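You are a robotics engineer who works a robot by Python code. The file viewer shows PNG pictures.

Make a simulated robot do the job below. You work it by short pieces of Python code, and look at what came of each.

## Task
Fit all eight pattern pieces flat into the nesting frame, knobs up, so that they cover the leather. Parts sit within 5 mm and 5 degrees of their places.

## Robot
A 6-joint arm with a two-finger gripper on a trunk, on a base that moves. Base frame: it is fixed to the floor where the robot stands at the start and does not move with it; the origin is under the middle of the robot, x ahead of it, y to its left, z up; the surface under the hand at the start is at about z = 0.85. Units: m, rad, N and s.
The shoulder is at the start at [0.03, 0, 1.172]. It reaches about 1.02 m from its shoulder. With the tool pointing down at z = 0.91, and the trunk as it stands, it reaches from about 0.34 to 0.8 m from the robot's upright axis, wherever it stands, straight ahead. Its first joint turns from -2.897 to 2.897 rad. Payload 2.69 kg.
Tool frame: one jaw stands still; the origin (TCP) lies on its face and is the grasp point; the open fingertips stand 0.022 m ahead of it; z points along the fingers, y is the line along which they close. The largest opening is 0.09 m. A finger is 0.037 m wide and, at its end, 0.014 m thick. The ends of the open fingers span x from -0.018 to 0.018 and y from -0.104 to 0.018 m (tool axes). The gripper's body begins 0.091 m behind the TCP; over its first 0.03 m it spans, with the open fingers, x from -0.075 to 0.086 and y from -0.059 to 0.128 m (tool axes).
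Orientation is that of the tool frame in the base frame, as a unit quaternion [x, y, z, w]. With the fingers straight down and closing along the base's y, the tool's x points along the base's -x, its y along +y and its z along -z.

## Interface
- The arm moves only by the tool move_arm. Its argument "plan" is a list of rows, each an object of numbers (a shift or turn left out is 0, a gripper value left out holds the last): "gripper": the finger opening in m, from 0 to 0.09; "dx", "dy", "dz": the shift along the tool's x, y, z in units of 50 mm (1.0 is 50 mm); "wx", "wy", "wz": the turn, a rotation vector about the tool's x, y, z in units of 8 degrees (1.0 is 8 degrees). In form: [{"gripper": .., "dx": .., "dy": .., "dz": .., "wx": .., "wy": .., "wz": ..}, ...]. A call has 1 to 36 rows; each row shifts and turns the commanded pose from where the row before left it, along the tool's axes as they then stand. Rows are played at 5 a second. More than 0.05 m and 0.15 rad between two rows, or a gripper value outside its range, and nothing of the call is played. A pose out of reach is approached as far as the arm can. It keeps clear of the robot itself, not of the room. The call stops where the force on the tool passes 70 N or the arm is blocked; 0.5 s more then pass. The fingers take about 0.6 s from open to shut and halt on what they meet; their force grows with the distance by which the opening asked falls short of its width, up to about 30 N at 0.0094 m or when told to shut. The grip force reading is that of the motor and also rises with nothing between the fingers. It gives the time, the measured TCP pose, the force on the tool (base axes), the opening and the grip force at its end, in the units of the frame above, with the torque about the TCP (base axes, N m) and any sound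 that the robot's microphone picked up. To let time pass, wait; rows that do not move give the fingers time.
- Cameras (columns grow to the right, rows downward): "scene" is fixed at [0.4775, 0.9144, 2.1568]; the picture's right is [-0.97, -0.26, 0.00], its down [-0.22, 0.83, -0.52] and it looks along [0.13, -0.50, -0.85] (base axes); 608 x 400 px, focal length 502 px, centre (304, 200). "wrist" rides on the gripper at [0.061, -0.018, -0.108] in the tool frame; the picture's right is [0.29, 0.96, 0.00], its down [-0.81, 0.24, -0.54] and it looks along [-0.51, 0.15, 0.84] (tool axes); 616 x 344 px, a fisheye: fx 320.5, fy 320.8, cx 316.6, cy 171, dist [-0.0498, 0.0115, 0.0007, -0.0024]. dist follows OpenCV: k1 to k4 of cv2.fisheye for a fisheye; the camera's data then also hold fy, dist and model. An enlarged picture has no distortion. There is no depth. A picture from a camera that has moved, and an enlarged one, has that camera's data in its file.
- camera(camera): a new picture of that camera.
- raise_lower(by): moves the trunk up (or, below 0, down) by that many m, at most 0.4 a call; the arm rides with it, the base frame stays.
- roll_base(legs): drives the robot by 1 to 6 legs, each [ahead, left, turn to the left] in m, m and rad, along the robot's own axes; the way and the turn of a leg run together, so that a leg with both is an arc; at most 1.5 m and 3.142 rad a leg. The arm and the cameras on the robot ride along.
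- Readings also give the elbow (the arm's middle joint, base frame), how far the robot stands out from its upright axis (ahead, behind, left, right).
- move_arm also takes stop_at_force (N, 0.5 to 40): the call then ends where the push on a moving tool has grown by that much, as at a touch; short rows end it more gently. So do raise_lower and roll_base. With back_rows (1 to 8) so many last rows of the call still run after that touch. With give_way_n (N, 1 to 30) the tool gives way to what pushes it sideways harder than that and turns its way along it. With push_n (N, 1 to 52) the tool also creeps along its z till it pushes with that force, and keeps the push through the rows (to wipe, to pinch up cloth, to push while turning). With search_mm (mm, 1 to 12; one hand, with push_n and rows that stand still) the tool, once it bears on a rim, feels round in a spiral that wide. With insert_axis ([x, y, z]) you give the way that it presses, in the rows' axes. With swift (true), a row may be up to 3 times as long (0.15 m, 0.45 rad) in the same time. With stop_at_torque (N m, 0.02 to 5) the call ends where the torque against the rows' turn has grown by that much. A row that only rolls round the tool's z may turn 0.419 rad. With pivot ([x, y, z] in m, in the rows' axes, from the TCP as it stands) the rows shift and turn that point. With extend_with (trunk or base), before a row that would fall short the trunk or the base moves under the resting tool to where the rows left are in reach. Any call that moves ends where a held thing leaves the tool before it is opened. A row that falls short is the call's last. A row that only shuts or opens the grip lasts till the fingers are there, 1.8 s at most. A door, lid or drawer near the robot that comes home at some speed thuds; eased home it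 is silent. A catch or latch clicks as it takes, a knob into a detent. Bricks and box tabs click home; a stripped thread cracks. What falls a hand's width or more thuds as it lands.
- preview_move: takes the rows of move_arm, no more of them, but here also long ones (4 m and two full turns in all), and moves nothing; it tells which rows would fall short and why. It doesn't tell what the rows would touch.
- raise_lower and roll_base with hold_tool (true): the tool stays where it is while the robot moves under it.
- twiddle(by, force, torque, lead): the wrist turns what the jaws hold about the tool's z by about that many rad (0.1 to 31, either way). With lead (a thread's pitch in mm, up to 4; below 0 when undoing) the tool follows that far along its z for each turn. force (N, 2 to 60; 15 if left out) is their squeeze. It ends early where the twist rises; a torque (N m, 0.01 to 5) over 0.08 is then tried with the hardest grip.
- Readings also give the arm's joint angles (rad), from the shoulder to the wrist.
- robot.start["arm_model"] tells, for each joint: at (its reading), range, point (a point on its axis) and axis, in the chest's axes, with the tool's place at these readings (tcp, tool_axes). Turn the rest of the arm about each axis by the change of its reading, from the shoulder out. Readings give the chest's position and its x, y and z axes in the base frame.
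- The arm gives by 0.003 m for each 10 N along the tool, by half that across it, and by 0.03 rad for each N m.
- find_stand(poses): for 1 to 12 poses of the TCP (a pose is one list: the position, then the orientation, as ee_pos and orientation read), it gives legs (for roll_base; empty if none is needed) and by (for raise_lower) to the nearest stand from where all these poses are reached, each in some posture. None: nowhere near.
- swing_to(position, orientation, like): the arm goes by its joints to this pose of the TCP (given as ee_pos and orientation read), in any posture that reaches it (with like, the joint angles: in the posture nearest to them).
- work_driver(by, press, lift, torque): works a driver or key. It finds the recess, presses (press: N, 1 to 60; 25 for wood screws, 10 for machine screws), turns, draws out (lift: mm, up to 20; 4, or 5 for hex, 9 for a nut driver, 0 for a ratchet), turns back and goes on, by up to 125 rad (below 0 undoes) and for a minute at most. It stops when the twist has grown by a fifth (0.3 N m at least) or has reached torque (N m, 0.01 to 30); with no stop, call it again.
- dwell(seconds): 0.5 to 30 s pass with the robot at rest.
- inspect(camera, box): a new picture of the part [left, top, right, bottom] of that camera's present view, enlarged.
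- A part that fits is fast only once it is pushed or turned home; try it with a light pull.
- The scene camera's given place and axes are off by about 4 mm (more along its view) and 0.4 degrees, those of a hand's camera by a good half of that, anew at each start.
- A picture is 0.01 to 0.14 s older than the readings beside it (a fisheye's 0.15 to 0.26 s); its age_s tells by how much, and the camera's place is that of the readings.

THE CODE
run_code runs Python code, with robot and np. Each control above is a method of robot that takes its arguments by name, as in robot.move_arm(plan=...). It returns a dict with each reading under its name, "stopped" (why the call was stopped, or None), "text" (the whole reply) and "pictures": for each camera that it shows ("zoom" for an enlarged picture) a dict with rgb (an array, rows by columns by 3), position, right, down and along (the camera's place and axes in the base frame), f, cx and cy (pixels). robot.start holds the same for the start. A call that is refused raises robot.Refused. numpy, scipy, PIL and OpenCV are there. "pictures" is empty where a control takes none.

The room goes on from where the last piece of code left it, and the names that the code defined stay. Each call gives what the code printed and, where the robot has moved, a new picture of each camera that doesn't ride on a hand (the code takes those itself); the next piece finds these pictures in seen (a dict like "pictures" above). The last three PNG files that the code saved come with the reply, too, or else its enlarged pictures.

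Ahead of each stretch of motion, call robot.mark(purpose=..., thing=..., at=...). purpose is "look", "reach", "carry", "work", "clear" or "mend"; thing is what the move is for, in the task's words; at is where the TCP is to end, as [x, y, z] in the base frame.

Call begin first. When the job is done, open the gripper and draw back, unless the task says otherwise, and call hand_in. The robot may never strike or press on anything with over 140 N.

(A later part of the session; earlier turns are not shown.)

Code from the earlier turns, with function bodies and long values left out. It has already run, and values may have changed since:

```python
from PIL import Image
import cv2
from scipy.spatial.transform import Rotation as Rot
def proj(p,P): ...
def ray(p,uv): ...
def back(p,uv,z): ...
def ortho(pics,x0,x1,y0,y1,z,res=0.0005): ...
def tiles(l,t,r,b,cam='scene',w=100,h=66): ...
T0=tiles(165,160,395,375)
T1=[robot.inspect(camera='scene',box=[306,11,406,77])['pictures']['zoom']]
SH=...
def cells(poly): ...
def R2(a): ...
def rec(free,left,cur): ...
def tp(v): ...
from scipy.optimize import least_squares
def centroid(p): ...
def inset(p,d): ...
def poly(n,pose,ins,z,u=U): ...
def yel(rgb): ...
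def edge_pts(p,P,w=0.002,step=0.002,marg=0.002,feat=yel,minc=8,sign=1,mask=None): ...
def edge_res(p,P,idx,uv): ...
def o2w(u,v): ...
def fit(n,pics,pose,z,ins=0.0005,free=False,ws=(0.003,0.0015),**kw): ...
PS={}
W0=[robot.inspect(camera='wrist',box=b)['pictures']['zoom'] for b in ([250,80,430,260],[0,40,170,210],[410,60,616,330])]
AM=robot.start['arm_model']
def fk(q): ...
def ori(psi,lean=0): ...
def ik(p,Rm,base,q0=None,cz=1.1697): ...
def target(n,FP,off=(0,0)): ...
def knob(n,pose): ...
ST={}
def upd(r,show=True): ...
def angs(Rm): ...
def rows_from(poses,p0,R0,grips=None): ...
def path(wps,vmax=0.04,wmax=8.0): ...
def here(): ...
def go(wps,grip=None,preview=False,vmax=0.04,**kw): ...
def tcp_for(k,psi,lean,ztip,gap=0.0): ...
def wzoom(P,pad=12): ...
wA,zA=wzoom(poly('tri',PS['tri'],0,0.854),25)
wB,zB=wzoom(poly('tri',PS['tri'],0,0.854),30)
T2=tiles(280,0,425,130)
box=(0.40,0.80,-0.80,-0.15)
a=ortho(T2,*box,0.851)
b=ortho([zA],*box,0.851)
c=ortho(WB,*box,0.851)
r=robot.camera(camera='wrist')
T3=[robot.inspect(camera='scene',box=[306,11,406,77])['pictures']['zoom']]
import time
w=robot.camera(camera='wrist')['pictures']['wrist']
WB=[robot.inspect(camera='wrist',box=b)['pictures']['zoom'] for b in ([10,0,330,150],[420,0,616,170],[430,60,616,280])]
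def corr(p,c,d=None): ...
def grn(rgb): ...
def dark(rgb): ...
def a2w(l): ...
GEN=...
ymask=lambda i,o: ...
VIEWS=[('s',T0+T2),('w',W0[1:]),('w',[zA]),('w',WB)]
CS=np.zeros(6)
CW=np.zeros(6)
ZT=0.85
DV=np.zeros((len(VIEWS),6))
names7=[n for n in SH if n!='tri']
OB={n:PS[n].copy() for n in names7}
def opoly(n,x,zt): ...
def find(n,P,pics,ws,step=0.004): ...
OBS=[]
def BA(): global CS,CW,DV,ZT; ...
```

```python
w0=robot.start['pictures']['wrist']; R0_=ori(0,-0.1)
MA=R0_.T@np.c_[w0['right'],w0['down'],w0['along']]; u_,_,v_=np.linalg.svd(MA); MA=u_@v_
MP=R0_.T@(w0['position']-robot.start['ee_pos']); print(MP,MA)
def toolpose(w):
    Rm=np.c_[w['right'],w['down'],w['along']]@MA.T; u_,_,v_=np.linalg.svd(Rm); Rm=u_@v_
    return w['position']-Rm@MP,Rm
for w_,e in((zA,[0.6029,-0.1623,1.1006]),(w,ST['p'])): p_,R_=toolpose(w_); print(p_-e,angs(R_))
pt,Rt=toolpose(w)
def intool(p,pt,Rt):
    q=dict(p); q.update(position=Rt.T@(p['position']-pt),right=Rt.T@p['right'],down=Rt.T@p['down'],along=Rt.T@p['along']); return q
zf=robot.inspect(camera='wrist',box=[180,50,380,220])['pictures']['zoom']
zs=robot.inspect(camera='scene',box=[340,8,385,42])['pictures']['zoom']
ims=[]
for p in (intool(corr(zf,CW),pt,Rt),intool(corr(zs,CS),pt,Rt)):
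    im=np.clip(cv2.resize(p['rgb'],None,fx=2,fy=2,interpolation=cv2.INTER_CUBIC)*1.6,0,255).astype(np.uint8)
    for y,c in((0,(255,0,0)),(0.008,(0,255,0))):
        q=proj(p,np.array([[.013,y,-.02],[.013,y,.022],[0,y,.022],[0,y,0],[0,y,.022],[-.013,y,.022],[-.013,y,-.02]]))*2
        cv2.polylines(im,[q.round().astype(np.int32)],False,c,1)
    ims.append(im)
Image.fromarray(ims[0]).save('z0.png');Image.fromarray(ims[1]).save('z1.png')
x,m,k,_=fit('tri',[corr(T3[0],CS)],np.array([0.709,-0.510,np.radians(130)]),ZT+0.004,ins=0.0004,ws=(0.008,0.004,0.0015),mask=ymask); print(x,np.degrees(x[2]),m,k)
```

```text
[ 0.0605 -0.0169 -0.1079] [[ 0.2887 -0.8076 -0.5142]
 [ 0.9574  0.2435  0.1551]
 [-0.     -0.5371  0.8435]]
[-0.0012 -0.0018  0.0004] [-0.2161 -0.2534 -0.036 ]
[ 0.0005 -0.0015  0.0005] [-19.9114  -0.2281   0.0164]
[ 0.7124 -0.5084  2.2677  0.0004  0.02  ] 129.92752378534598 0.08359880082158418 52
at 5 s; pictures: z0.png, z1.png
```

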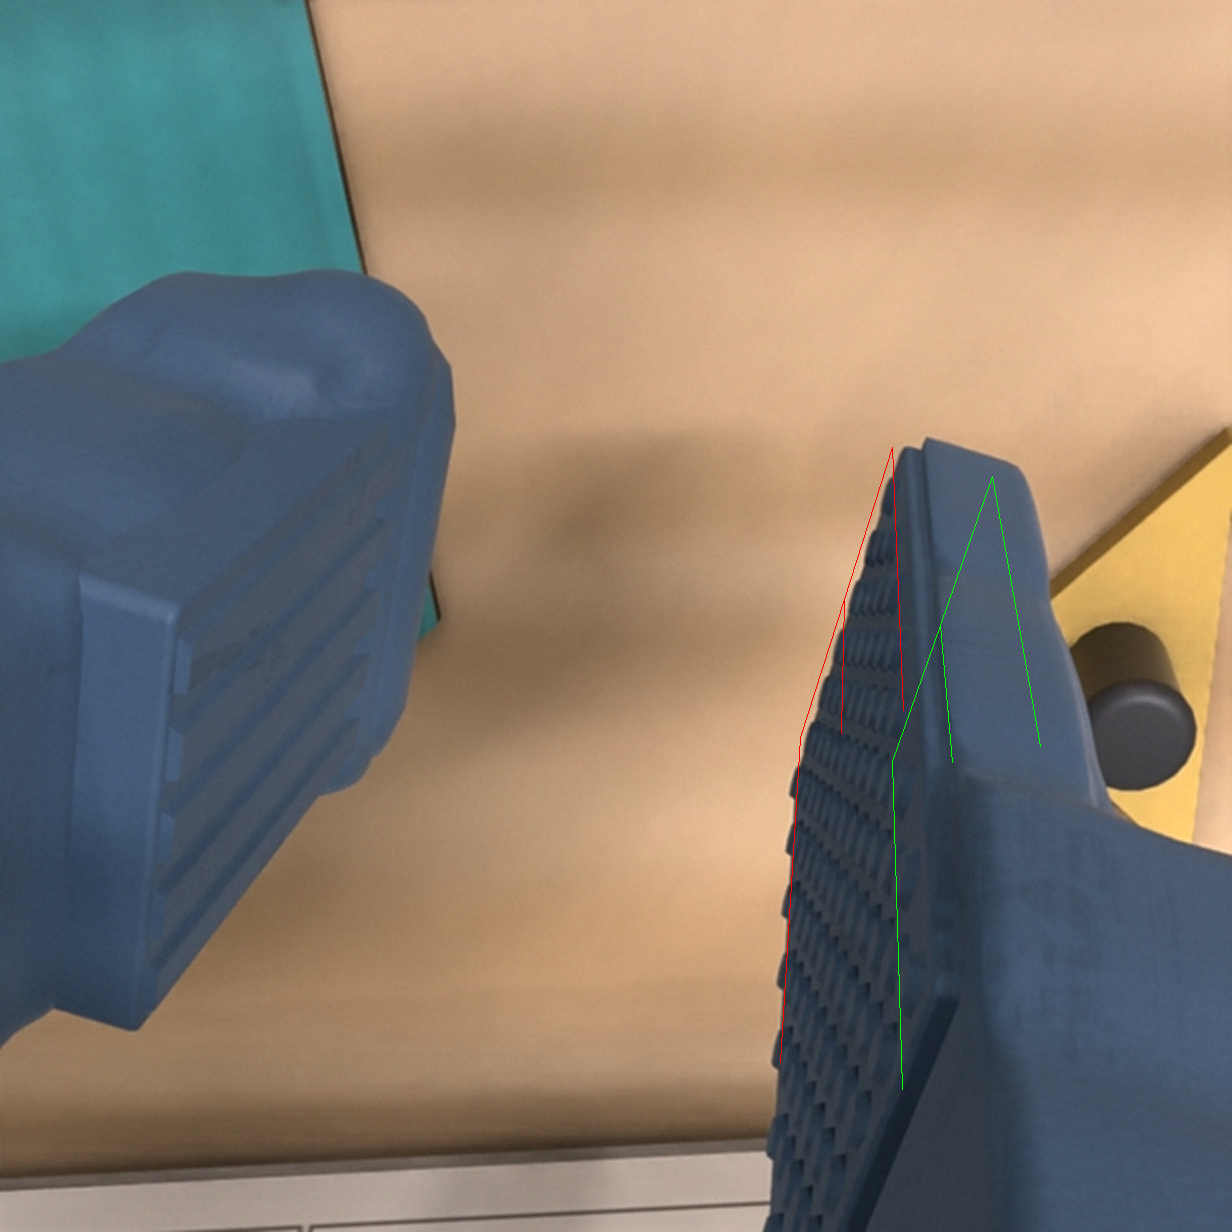

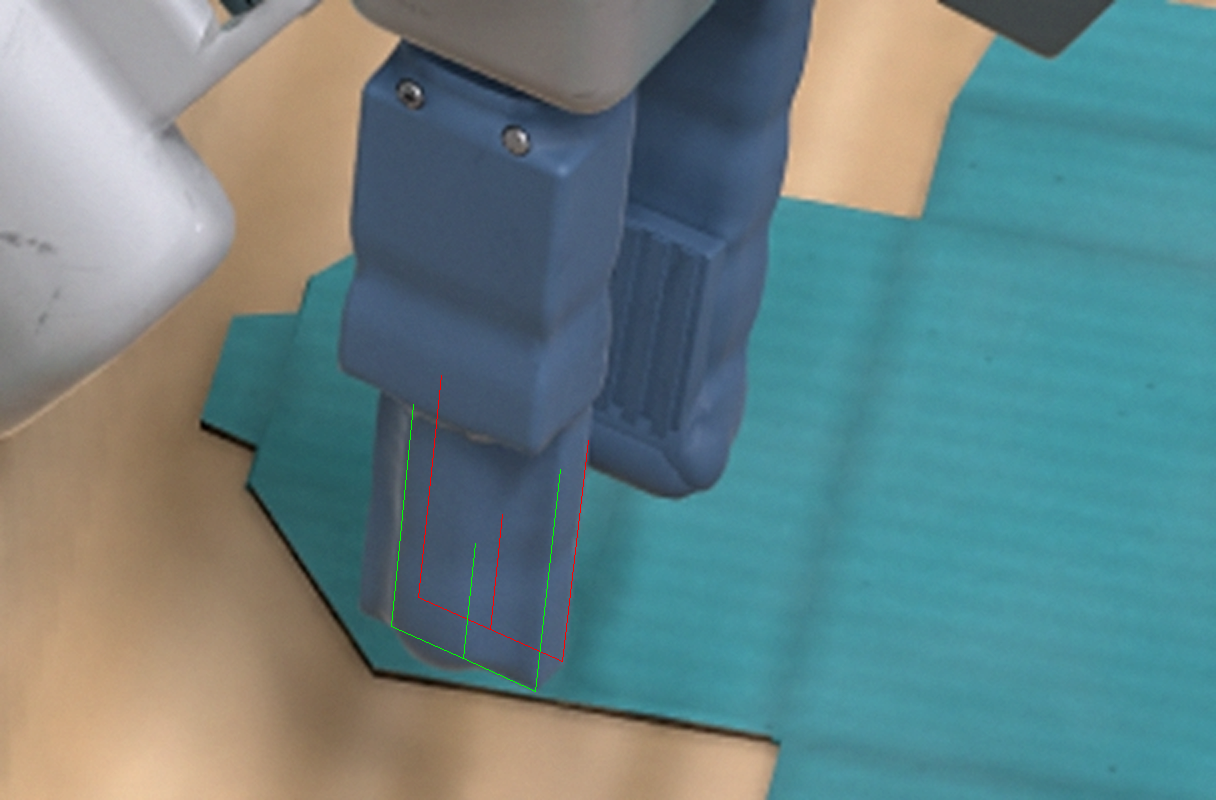

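```python
MP=np.array([0.0608,-0.018,-0.1081])
p3=corr(T3[0],CS)
for uv in [(120,249),(0,40)]:
    d=ray(p3,uv); print('easel edge',p3['position']+d*(-0.490-p3['position'][1])/d[1])
wt=intool(corr(w,CW),*toolpose(w))
for uv in [(56,270),(10,232),(14,275),(240,75),(245,95),(195,200),(198,128)]:
    d=ray(wt,uv); print('moving jaw',uv,wt['position']+d*(0.016-wt['position'][0])/d[0])
OB['tri']=x[:3].copy(); TRI=OB.pop('tri')
kt=knob('tri',TRI)
robot.mark(purpose='reach',thing='triangle pattern piece',at=list(map(float,tcp_for(kt,0,0,0.860))))
g=np.r_[tcp_for(kt,0,0,0.884,0.003),0,0]; print(g)
go([g])
def look(n,pose,z=None,pad=25):
    w,zz=wzoom(poly(n,pose,0,ZT+0.004 if z is None else z),pad); ST['w']=w; return w,zz
wC,zC=look('tri',TRI,pad=40)
WC=[robot.inspect(camera='wrist',box=b)['pictures']['zoom'] for b in ([10,0,330,150],[420,0,616,170])]
T4=[robot.inspect(camera='scene',box=[306,11,406,77])['pictures']['zoom']]
Image.fromarray(zC['rgb']).save('z0.png');Image.fromarray(T4[0]['rgb']).save('z1.png')
print(toolpose(wC)[0],angs(toolpose(wC)[1]))
for p in (corr(T4[0],CS),corr(zC,CW)):
    x,m,k,_=fit('tri',[p],TRI,ZT+0.004,ins=0.0004,ws=(0.006,0.003,0.0015),mask=ymask); print(x,np.degrees(x[2]),m,k)
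```

```text
easel edge [ 0.7646 -0.49    0.8529]
easel edge [ 0.8407 -0.49    0.9912]
moving jaw (56, 270) [ 0.016  -0.0455 -0.0859]
moving jaw (10, 232) [ 0.016  -0.0593 -0.0838]
moving jaw (14, 275) [ 0.016  -0.0525 -0.0907]
moving jaw (240, 75) [ 0.016  -0.0367  0.0174]
moving jaw (245, 95) [ 0.016  -0.0302 -0.003 ]
moving jaw (195, 200) [ 0.016  -0.0285 -0.0609]
moving jaw (198, 128) [ 0.016  -0.0369 -0.0335]
[ 0.7122 -0.5012  0.906   0.      0.    ]
t 7.5 stop None p [ 0.7148 -0.4999  0.9093] psi/lean/roll [-0.46 -0.    0.  ] F [0.6, -0.2, 0.0] gap 0.0302 0.1 
[ 0.7134 -0.5006  0.9092] [-0.48  -0.1    0.108]
[ 0.7153 -0.5063  2.299   0.0004  0.02  ] 131.72534906316565 0.06840563390925941 38
[ 0.7146 -0.5039  2.2952  0.0004  0.02  ] 131.50732317331418 0.03746174653298509 50
at 8 s; pictures: scene, z0.png, z1.png
```

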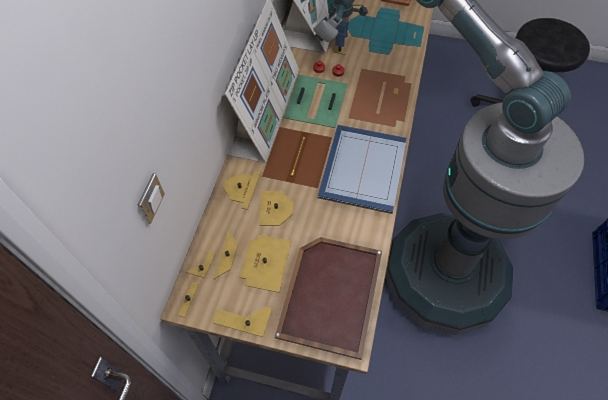

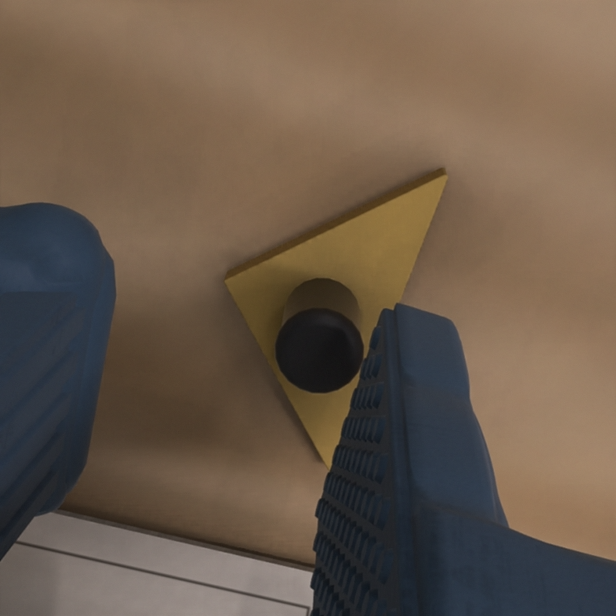

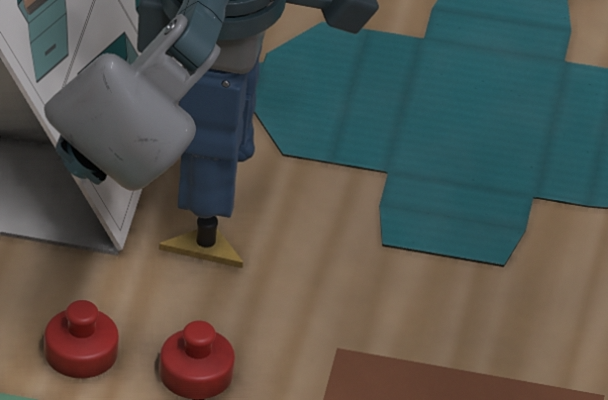

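```python
import inspect as _i
DVS=np.array([.001,.001,.001,.002,.002,.002])
def BA():
    global CS,CW,ZT,DV
    DV=np.vstack([DV,np.zeros((len(VIEWS)-len(DV),6))])
    keys=list(OB); x0=np.concatenate([CS,CW,[ZT],DV.ravel()]+[OB[n] for n in keys]); nv=DV.size
    def un(x):
        o={};k=13+nv
        for n in keys: o[n]=x[k:k+len(OB[n])]; k+=len(OB[n])
        return x[:6],x[6:12],x[12],x[13:13+nv].reshape(-1,6),o
    def f(x,raw=False):
        cs,cw,zt,dv,o=un(x); Ps={n:opoly(n,o[n],zt) for n in keys}; cache={}; out=[]
        for vi,j,n,i,uv in OBS:
            if (vi,j) not in cache: p=VIEWS[vi][1][j]; cache[vi,j]=corr(p,cs) if VIEWS[vi][0]=='s' else corr(p,cw,dv[vi])
            e=edge_res(cache[vi,j],Ps[n],i,uv)*1000
            out.append(e if raw else np.sign(e)*np.sqrt(np.log1p((e/0.3)**2))*0.3/0.5)
        if raw: return out
        return np.concatenate(out+[cs/[.004,.004,.008,.006,.006,.006],cw/[.002,.002,.003,.004,.004,.004],[(zt-0.85)/0.005],(dv/DVS).ravel(),(x[13+nv:]-x0[13+nv:])/0.1])
    s=least_squares(f,x0,x_scale=1e-3,max_nfev=25); CS,CW,ZT,DV,o=un(s.x); OB.update(o)
    sd=np.sqrt(np.diag(np.linalg.inv(s.jac.T@s.jac)))
    print('CS',CS*1000,'\nCW',CW*1000,'+-',sd[6:12]*1000,'tool',MA@CW[:3]*1000,'\nZT',ZT,sd[12],'\nDV',DV*1000)
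    e=f(s.x,True); print([(vi,round(float(np.median(np.abs(np.concatenate([a for a,o_ in zip(e,OBS) if o_[0]==vi])))),3)) for vi in sorted({o_[0] for o_ in OBS})])
print('old tool',MA@CW[:3]*1000)
OB['tri']=np.array([0.7153,-0.5063,2.299])
def addview(k,pics,objs,ws=(0.005,0.002)):
    VIEWS.append((k,pics)); vi=len(VIEWS)-1; cp=[corr(p,CS if k=='s' else CW) for p in pics]
    for n in objs:
        for j,i,uv in find(n,opoly(n,OB[n],ZT),cp,ws,step=0.002 if n=='tri' else 0.004): OBS.append((vi,j,n,i,uv))
    print([(o[2],len(o[3])) for o in OBS if o[0]==vi])
addview('s',T4,['tri']); addview('w',WC+[zC],['tri','brown','teal'])
BA()
p=intool(corr(zC,CW),*toolpose(wC)); pw=corr(zC,CW,DV[-1])
im=np.clip(cv2.resize(p['rgb'],None,fx=2,fy=2,interpolation=cv2.INTER_CUBIC)*1.9,0,255).astype(np.uint8)
def draw(im,p,P,c,closed=True,s=2): cv2.polylines(im,[((proj(p,P)*s-.5)*16).round().astype(np.int32)],closed,c,1,cv2.LINE_AA,4)
draw(im,p,np.array([[.014,0,-.02],[.014,0,.022],[-.014,0,.022],[-.014,0,-.02]]),(255,0,0),False)
kt=knob('tri',OB['tri']); a=np.linspace(0,2*np.pi,40)
def circ(k,r,z): a=np.linspace(0,2*np.pi,40); return np.c_[k[0]+r*np.cos(a),k[1]+r*np.sin(a),np.full(40,z)]
draw(im,pw,circ(kt,.006,ZT+.004),(0,255,0));draw(im,pw,circ(kt,.006,ZT+.022),(0,255,0));draw(im,pw,opoly('tri',OB['tri'],ZT),(0,255,0))
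Image.fromarray(im).save('z0.png')
def truetool(w,d):
    c=corr(w,CW,d); c0=intool(corr(w,CW),*toolpose(w))
    Rm=np.c_[c['right'],c['down'],c['along']]@np.c_[c0['right'],c0['down'],c0['along']].T
    return c['position']-Rm@c0['position'],Rm
pt,Rt=truetool(wC,DV[-1]); print(pt,angs(Rt),'knob base in tool',Rt.T@(np.r_[kt,ZT+.004]-pt))
```

```text
old tool [-4.2692  1.6072  2.0748]
[('tri', 39)]
[('tri', 24), ('tri', 13), ('tri', 44), ('brown', 85), ('teal', 70), ('teal', 7)]
CS [-0.2981 -1.0272  0.1565 -3.0023  1.3811  1.6506] 
CW [ 0.4302  0.7325  1.8595 -2.6683 -1.659   3.2788] +- [1.6418 1.6728 2.2687 1.2167 1.3303 1.6814] tool [-1.4236  0.8786  1.1751] 
ZT 0.8512337232242385 0.0022300040749454442 
DV [[-0.      0.     -0.     -0.     -0.      0.    ]
 [-0.4783 -0.3984 -0.7903 -0.8901  0.517  -1.4053]
 [-0.6495  2.1403  1.1918 -1.9049 -2.1672  0.9453]
 [ 0.2334 -0.7363 -0.1241  1.1526  0.3772 -0.9224]
 [-0.     -0.      0.      0.      0.      0.    ]
 [ 0.8778 -0.9617 -0.3537  2.0381  0.363   0.4445]]
[(0, 0.042), (1, 0.104), (2, 0.024), (3, 0.035), (4, 0.356), (5, 0.06)]
[ 0.7142 -0.5016  0.9088] [-0.4545 -0.1218 -0.0086] knob base in tool [ 0.0018 -0.0056  0.0536]
at 8 s; pictures: z0.png
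```

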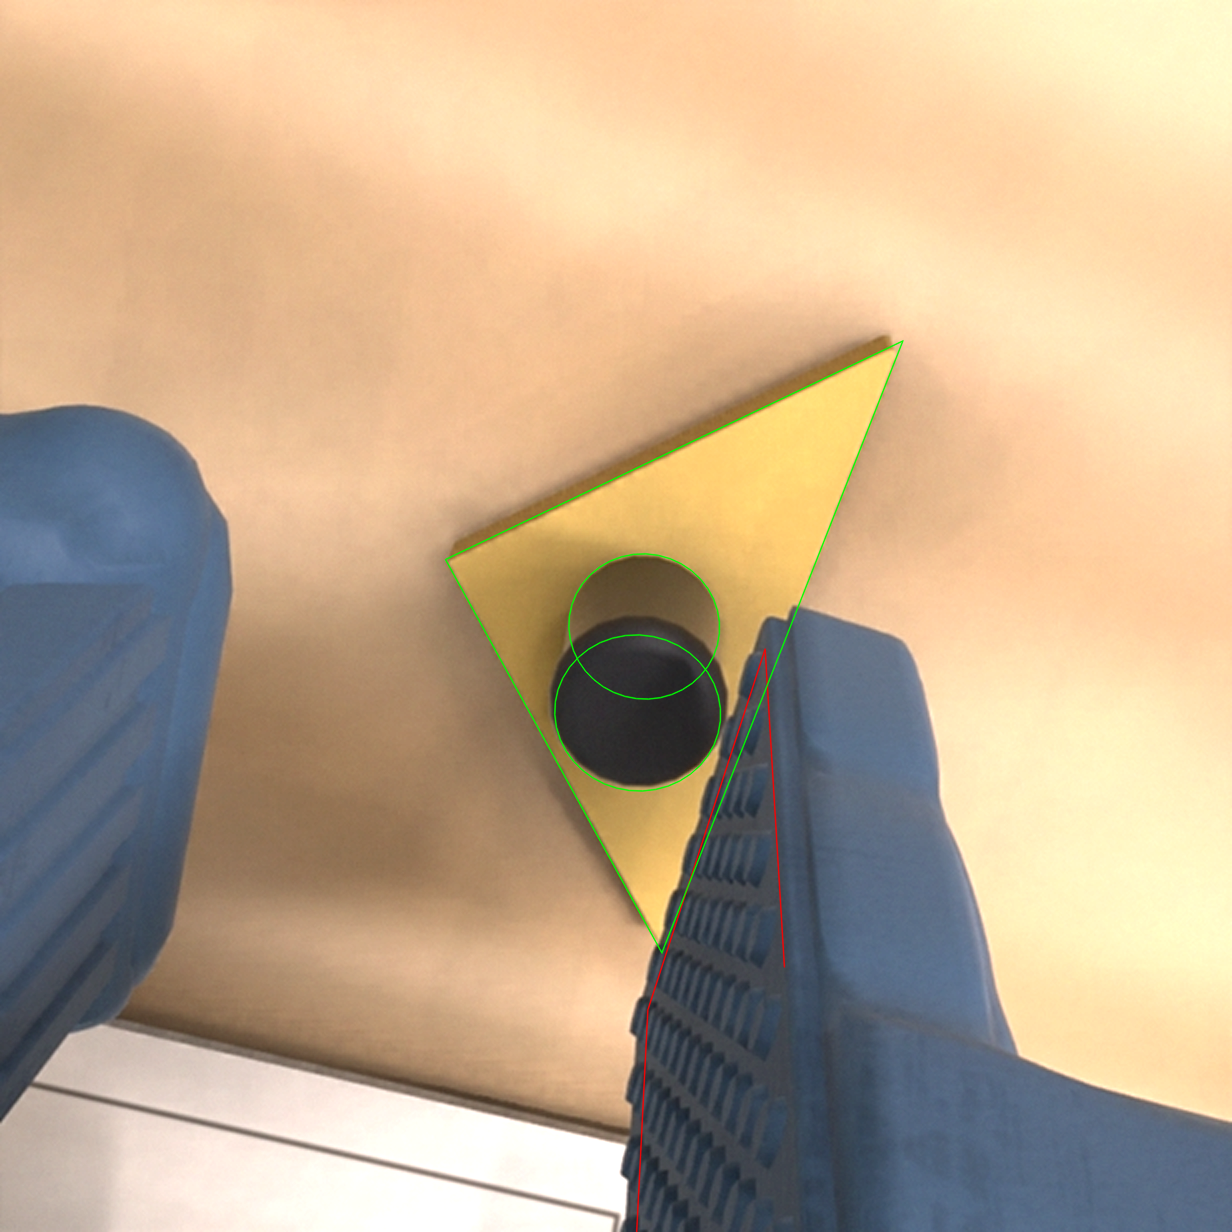

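```python
def rel(steps,**kw):
    """steps: list of (world shift mm, yaw deg, grip or None), each relative to the one before"""
    Rm=ST['R']; p=np.zeros(3); poses=[]; gs=[]
    for d,yw,g in steps:
        p=p+np.array(d)/1000; Rm=Rot.from_euler('z',yw,degrees=True).as_matrix()@Rm; poses.append((p,Rm)); gs.append(g)
    return upd(robot.move_arm(plan=rows_from(poses,np.zeros(3),ST['R'],gs),**kw))
r=rel([([0,2.6,-7],0,0.024),([0,0,-10],0,None),([0,-0.5,-6.5],0,None),([0,-1.0,-2],0,None)],stop_at_force=8)
if not r['stopped']:
    rel([([0,0,0],0,0.004)])
    wD,zD=look('tri',OB['tri'],pad=30); Image.fromarray(np.clip(zD['rgb']*1.6,0,255).astype(np.uint8)).save('z0.png')
    Image.fromarray(robot.inspect(camera='scene',box=[322,35,362,61])['pictures']['zoom']['rgb']).save('z1.png')
```

```text
t 9.2 stop stopped in row 4: the force on the tool changed by as much as was asked; the commanded pose now lies on the row's line, as far along as the tool got p [ 0.7124 -0.5005  0.8935] psi/lean/roll [-0.46 -0.   -0.11] F [-0.6, -0.3, 0.1] gap 0.0239 0.1
at 9 s; pictures: scene
```

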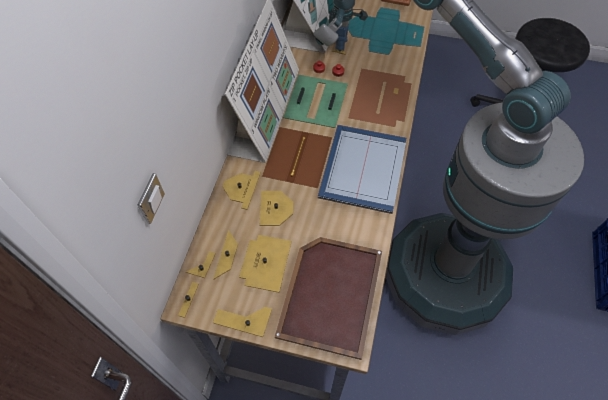

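```python
print(ST['r']['text'])
wD,zD=look('tri',OB['tri'],pad=40)
p=intool(corr(zD,CW),*toolpose(wD)); pt,Rt=toolpose(wD); print(pt,angs(Rt))
im=np.clip(cv2.resize(p['rgb'],None,fx=2,fy=2,interpolation=cv2.INTER_CUBIC)*1.9,0,255).astype(np.uint8)
Image.fromarray(im).save('z0.png')
Image.fromarray(robot.inspect(camera='scene',box=[322,35,362,61])['pictures']['zoom']['rgb']).save('z1.png')
x,m,k,_=fit('tri',[corr(zD,CW)],OB['tri'],ZT+0.004,ins=0.0004,ws=(0.004,0.0015),mask=ymask); print(x,np.degrees(x[2]),m,k)
print('knob base in tool',Rt.T@(np.r_[knob('tri',x[:3]),ZT+.004]-pt))
```

```text
t: 9.2
ee_pos: [0.7124, -0.5005, 0.8935]
orientation: [0.004, 1.0, 0.001, 0.0]
ft_force: [-0.6, -0.3, 0.1]
wrist_torque: [-0.01, 0.01, -0.02]
finger_gap: 0.0239
gripper_force: 0.1
joint angles: [0.593, 1.114, 0.0, 1.059, 0.002, 0.965, -0.59]
elbow: [0.4343, -0.3126, 1.3132]
joints allow a turn about the tool's z of: [3.491, -2.269]
trunk travel left (down, up): [-0.24, 0.3]
robot x, y, heading: [0.0901, -0.0936, -0.005]
stands out: [0.711, 0.27, 0.27, 0.461]
chest position: [0.094, -0.1007, 1.1708]
chest axes: [[1.0, -0.002, -0.0036], [0.002, 1.0, 0.0022], [0.0036, -0.0022, 1.0]]
stopped in row 4: the force on the tool changed by as much as was asked; the commanded pose now lies on the row's line, as far along as the tool got
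[ 0.7125 -0.5004  0.8939] [-0.379  -0.1234 -0.074 ]
[ 0.7127 -0.5059  2.2965  0.0004  0.02  ] 131.57805001453892 0.03378327816659882 44
knob base in tool [-0.0003 -0.0074  0.0386]
at 9 s; pictures: z0.png, z1.png
```

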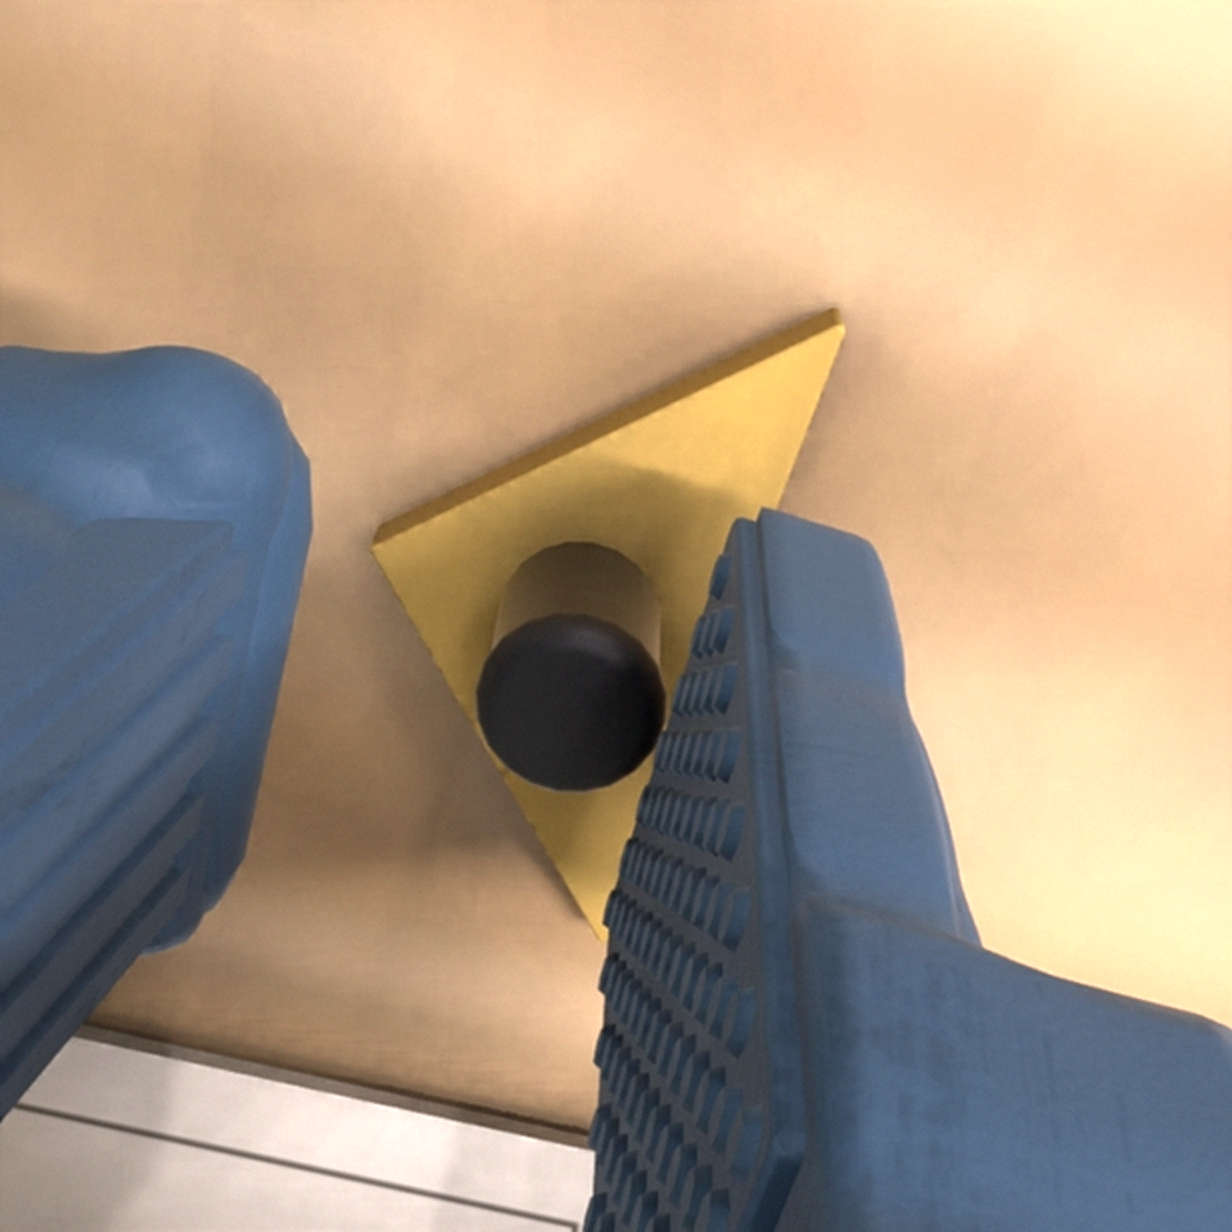

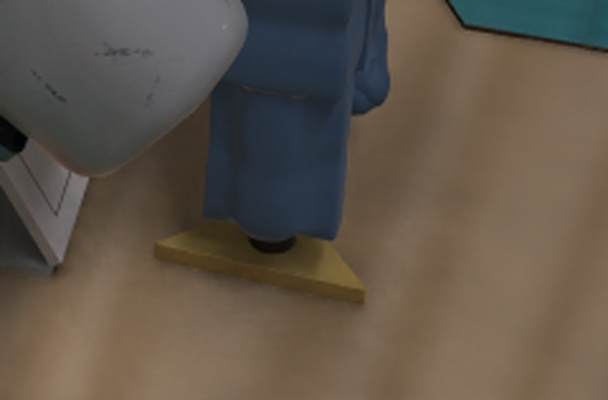

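```python
r=rel([([0,3.5,0.5],0,None),([0,0,-4],0,None),([0,0,-4],0,None),([0,0,-3],0,None)],stop_at_force=8)
def peek(n,pose,pad=40,name='z0.png',z=None):
    w,zz=look(n,pose,pad=pad,z=z); pt,Rt=toolpose(w)
    Image.fromarray(np.clip(zz['rgb']*1.7,0,255).astype(np.uint8)).save(name)
    x,m,k,_=fit(n,[corr(zz,CW)],pose,ZT+0.004,ins=0.0004,ws=(0.005,0.003,0.0015),mask=ymask)
    kb=Rt.T@(np.r_[knob(n,x[:3]),ZT+.004]-pt)
    print('tool',pt,angs(Rt).round(2),'piece',x[:2],np.degrees(x[2]).round(2),round(m,3),k,'knob base in tool',kb*1000)
    return w,zz,x[:3],kb
wE,zE,x,kb=peek('tri',OB['tri'])
```

```text
t 10.6 stop None p [ 0.712  -0.495   0.8826] psi/lean/roll [-0.46 -0.    0.  ] F [-0.1, -0.4, -0.1] gap 0.0239 0.1 
tool [ 0.7139 -0.4959  0.8833] [-0.35 -0.06  0.06] piece [ 0.7142 -0.5072] 131.8 0.016 47 knob base in tool [ -0.3433 -13.1076  28.0922]
at 11 s; pictures: scene, z0.png
```

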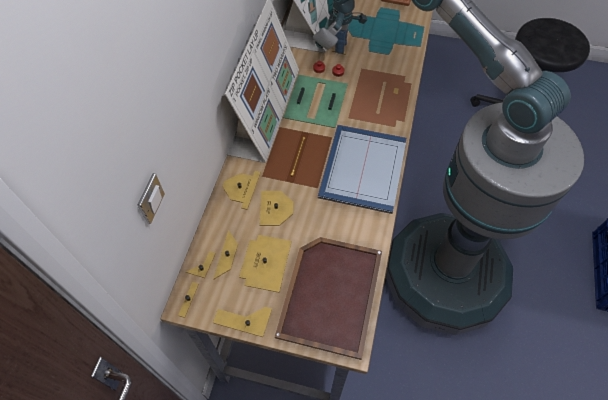

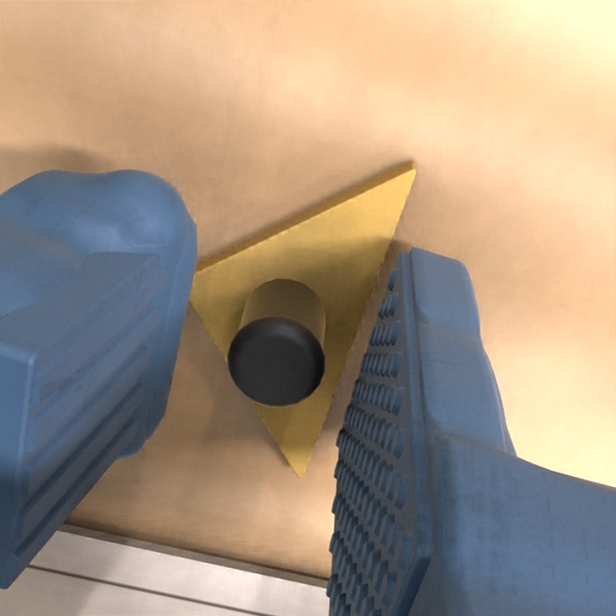

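```python
rel([([0,-4.2,0],0,0.020),([0,0,0],0,0.004)])
wF,zF,x,kb=peek('tri',OB['tri'])
```

```text
t 11.2 stop None p [ 0.7116 -0.4996  0.8835] psi/lean/roll [-0.46 -0.12 -0.34] F [0.3, 1.2, 0.4] gap 0.0082 13.6 
tool [ 0.7113 -0.4998  0.883 ] [-0.38 -0.22 -0.19] piece [ 0.7126 -0.5055] 131.43 0.031 24 knob base in tool [-1.3385 -7.6657 27.7671]
at 11 s; pictures: scene, z0.png
```

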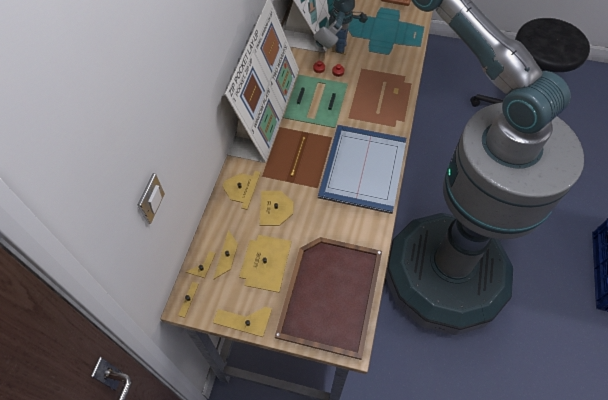

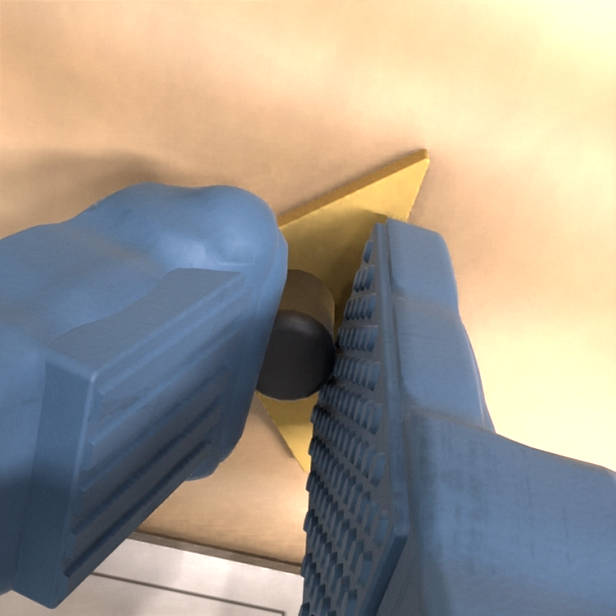

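```python
print({n:OB[n] for n in names7})
FP=np.array([0.531,0.418,np.radians(0.6)])
for base in [(0.115,0.34),(0.125,0.34)]:
  print(base)
  for n,a,b,l in [('hook',35,128,8),('card',40,-140,8),('trap',60,-123,0),('strip',35,-53,8)]:
    for k,ps in((knob(n,OB[n]),a),(knob(n,target(n,FP)),b)):
        q0=np.array(AM['at']);q0[6]=-np.radians(ps)
        print(n,k,*ik(tcp_for(k,ps,l,0.862,0.004),ori(ps,l),base,q0))
```

```text
{'strip': array([ 0.9   ,  0.5331, -0.0206]), 'hook': array([ 0.8961,  0.4319, -0.0481]), 'trap': array([0.8431, 0.3817, 0.064 ]), 'card': array([0.874 , 0.1549, 0.0093]), 'L': array([ 0.7339,  0.5511, -0.0187]), 'body': array([0.7299, 0.375 , 0.0532]), 'flap': array([0.7546, 0.1975, 0.2547])}
(0.115, 0.34)
hook [0.8968 0.4409] [-0.1229  1.1699  0.      0.9887  0.0867  0.864  -0.5402] 7.245251547471302e-08
hook [0.4543 0.2952] [ 0.2403  0.583   0.      2.4596  0.389   0.2283 -2.8588] 7.618867857174592e-08
card [0.8799 0.1549] [ 0.2784  1.192   0.      0.941   0.143   0.9376 -1.0569] 1.65098879946227e-07
card [0.4857 0.3475] [-0.0593  0.6147  0.      2.3393 -0.271   0.3134  2.7659] 1.6069516717831766e-07
trap [0.8409 0.3815] [-0.0672  1.0738  0.      1.1902  0.0006  0.8802 -0.9803] 6.068402195564512e-08
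trap [0.4508 0.4372] [-0.283   0.5713  0.      2.476   0.0104  0.0968  2.4195] 5.177201135838718e-07
strip [0.9    0.5331] [-0.2458  1.238  -0.      0.8418  3.2046 -0.9347 -3.5406] 1.683138794714393e-07
strip [0.4796 0.5475] [-0.6443  0.6384  0.      2.2602 -0.5197  0.2803  2.0721] 1.0233191685860193e-07
(0.125, 0.34)
hook [0.8968 0.4409] [-0.1246  1.1406 -0.      1.0522  0.0891  0.8298 -0.5423] 4.317670205743765e-08
hook [0.4543 0.2952] [ 0.2476  0.5769 -0.      2.4867  0.4217  0.2092 -2.8997] 1.540206629756097e-07
card [0.8799 0.1549] [ 0.2822  1.1619 -0.      1.0061  0.1472  0.9035 -1.0673] 4.4073019248763256e-08
card [0.4857 0.3475] [-0.0609  0.6065  0.      2.3681 -0.2884  0.2937  2.7858] 9.838526440538336e-08
trap [0.8409 0.3815] [-0.0682  1.05   -0.      1.2426  0.0006  0.8517 -0.9794] 3.548273192363092e-08
trap [0.4508 0.4372] [-0.2918  0.5654 -0.      2.5027  0.0136  0.0761  2.4252] 2.808486713621185e-07
strip [0.9    0.5331] [-0.2491  1.2033  0.      0.9164  0.0644  0.8948 -0.3986] 3.239366531881155e-08
strip [0.4796 0.5475] [-0.6596  0.6309  0.      2.2836 -0.5446  0.2683  2.1134] 1.346860697575424e-07
at 11 s; pictures: none, as the robot has not moved
```

```python
OFF={'flap':(0.5,0.5),'tri':(0,0.6),'body':(-0.7,0.7),'hook':(0.7,-0.7),'card':(0.3,-0.1),'trap':(-0.3,-0.7),'L':(-0.1,0),'strip':(-0.6,-0.4)}
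tg=target('tri',FP,OFF['tri']); psi=-0.4+np.degrees(tg[2]-x[2]); k=knob('tri',tg); print(psi,k)
robot.mark(purpose='carry',thing='triangle pattern piece',at=list(map(float,tcp_for(k,psi,0,0.864,0.0017))))
gp=tcp_for(k,psi,0,1.04,0.0017)
go([[0.708,-0.498,0.94,0,0],[gp[0]-0.02,gp[1]-0.44,gp[2],psi,0]],grip=0.0)
r=upd(robot.roll_base(legs=[[0.02,0.44,0]])); print(r['text'])
w=robot.camera(camera='wrist')['pictures']['wrist']; Image.fromarray(w['rgb']).resize((1232,688),Image.LANCZOS).save('w.png')
```

```text
138.76841121161746 [0.6199 0.3869]
t 16.8 stop None p [ 0.5936 -0.0603  1.0576] psi/lean/roll [138.89  -0.19  -0.17] F [0.4, 0.3, -0.3] gap 0.0082 13.5 
t 19.8 stop None p [0.617  0.3844 1.057 ] psi/lean/roll [138.78  -0.34  -0.24] F [0.3, -0.2, -0.8] gap 0.0082 13.4 
t: 19.8
ee_pos: [0.617, 0.3844, 1.057]
orientation: [0.936, -0.352, 0.002, 0.003]
ft_force: [0.3, -0.2, -0.8]
wrist_torque: [-0.02, 0.01, 0.01]
finger_gap: 0.0082
gripper_force: 13.4
joint angles: [-0.086, 0.365, 0.0, 2.002, -0.009, 0.771, -2.335]
elbow: [0.32, 0.3614, 1.5391]
trunk travel left (down, up): [-0.24, 0.3]
robot x, y, heading: [0.1141, 0.3481, -0.007]
stands out: [0.585, 0.27, 0.27, 0.27]
chest position: [0.115, 0.3487, 1.1699]
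chest axes: [[1.0, -0.0052, -0.0027], [0.0052, 1.0, -0.0003], [0.0027, 0.0003, 1.0]]
at 20 s; pictures: scene, w.png
```

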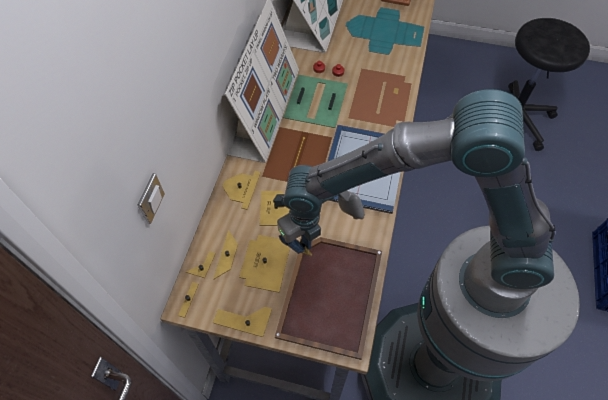

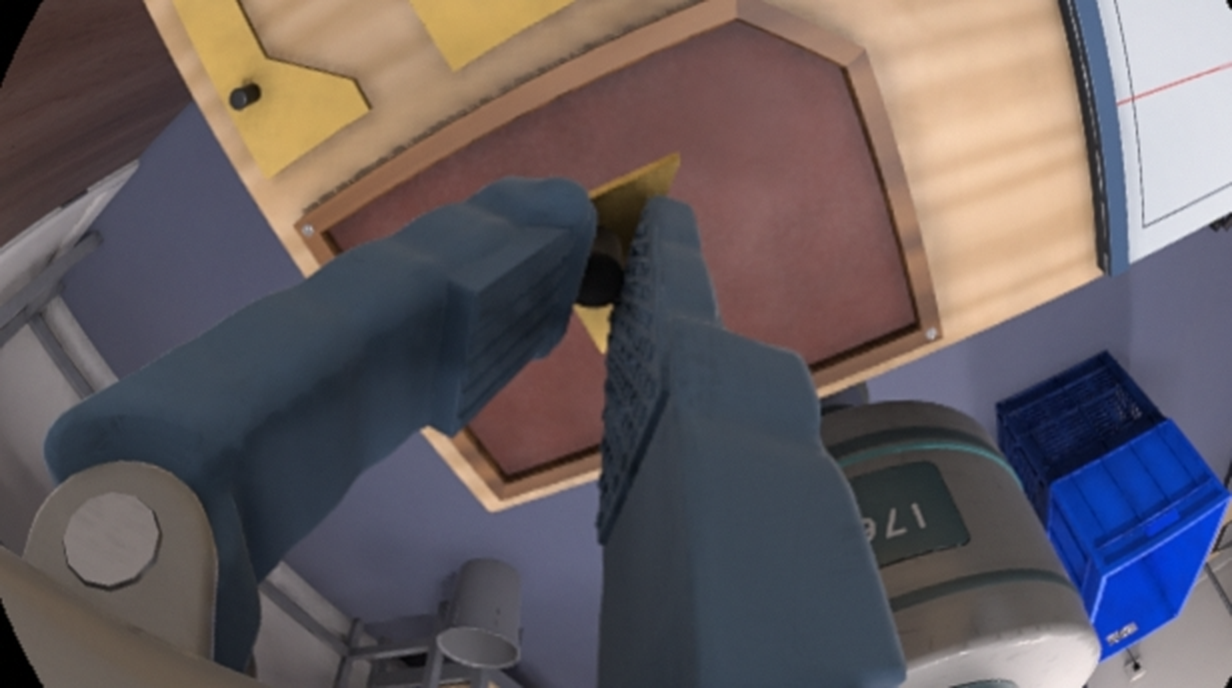

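```python
def wset(boxes=([20,0,250,150],[200,0,420,150],[370,0,600,220])): return [robot.inspect(camera='wrist',box=b)['pictures']['zoom'] for b in boxes]
WG=wset()+wset([[190,150,330,280]])
r=upd(robot.raise_lower(by=-0.12)); print(r['chest position'],r['joint angles'])
WH=wset()+wset([[200,50,400,220]])
Image.fromarray(np.vstack([np.hstack([p['rgb'] for p in W[:3]]) for W in (WG,WH)])).save('z0.png')
```

```text
t 21.8 stop None p [0.6145 0.3847 0.9362] psi/lean/roll [138.67  -0.34  -0.24] F [-0.1, -0.1, 0.1] gap 0.0082 13.3 
[0.1142, 0.3472, 1.0504] [-0.086, 0.363, 0.0, 2.0, -0.009, 0.773, -2.335]
at 22 s; pictures: scene, z0.png
```

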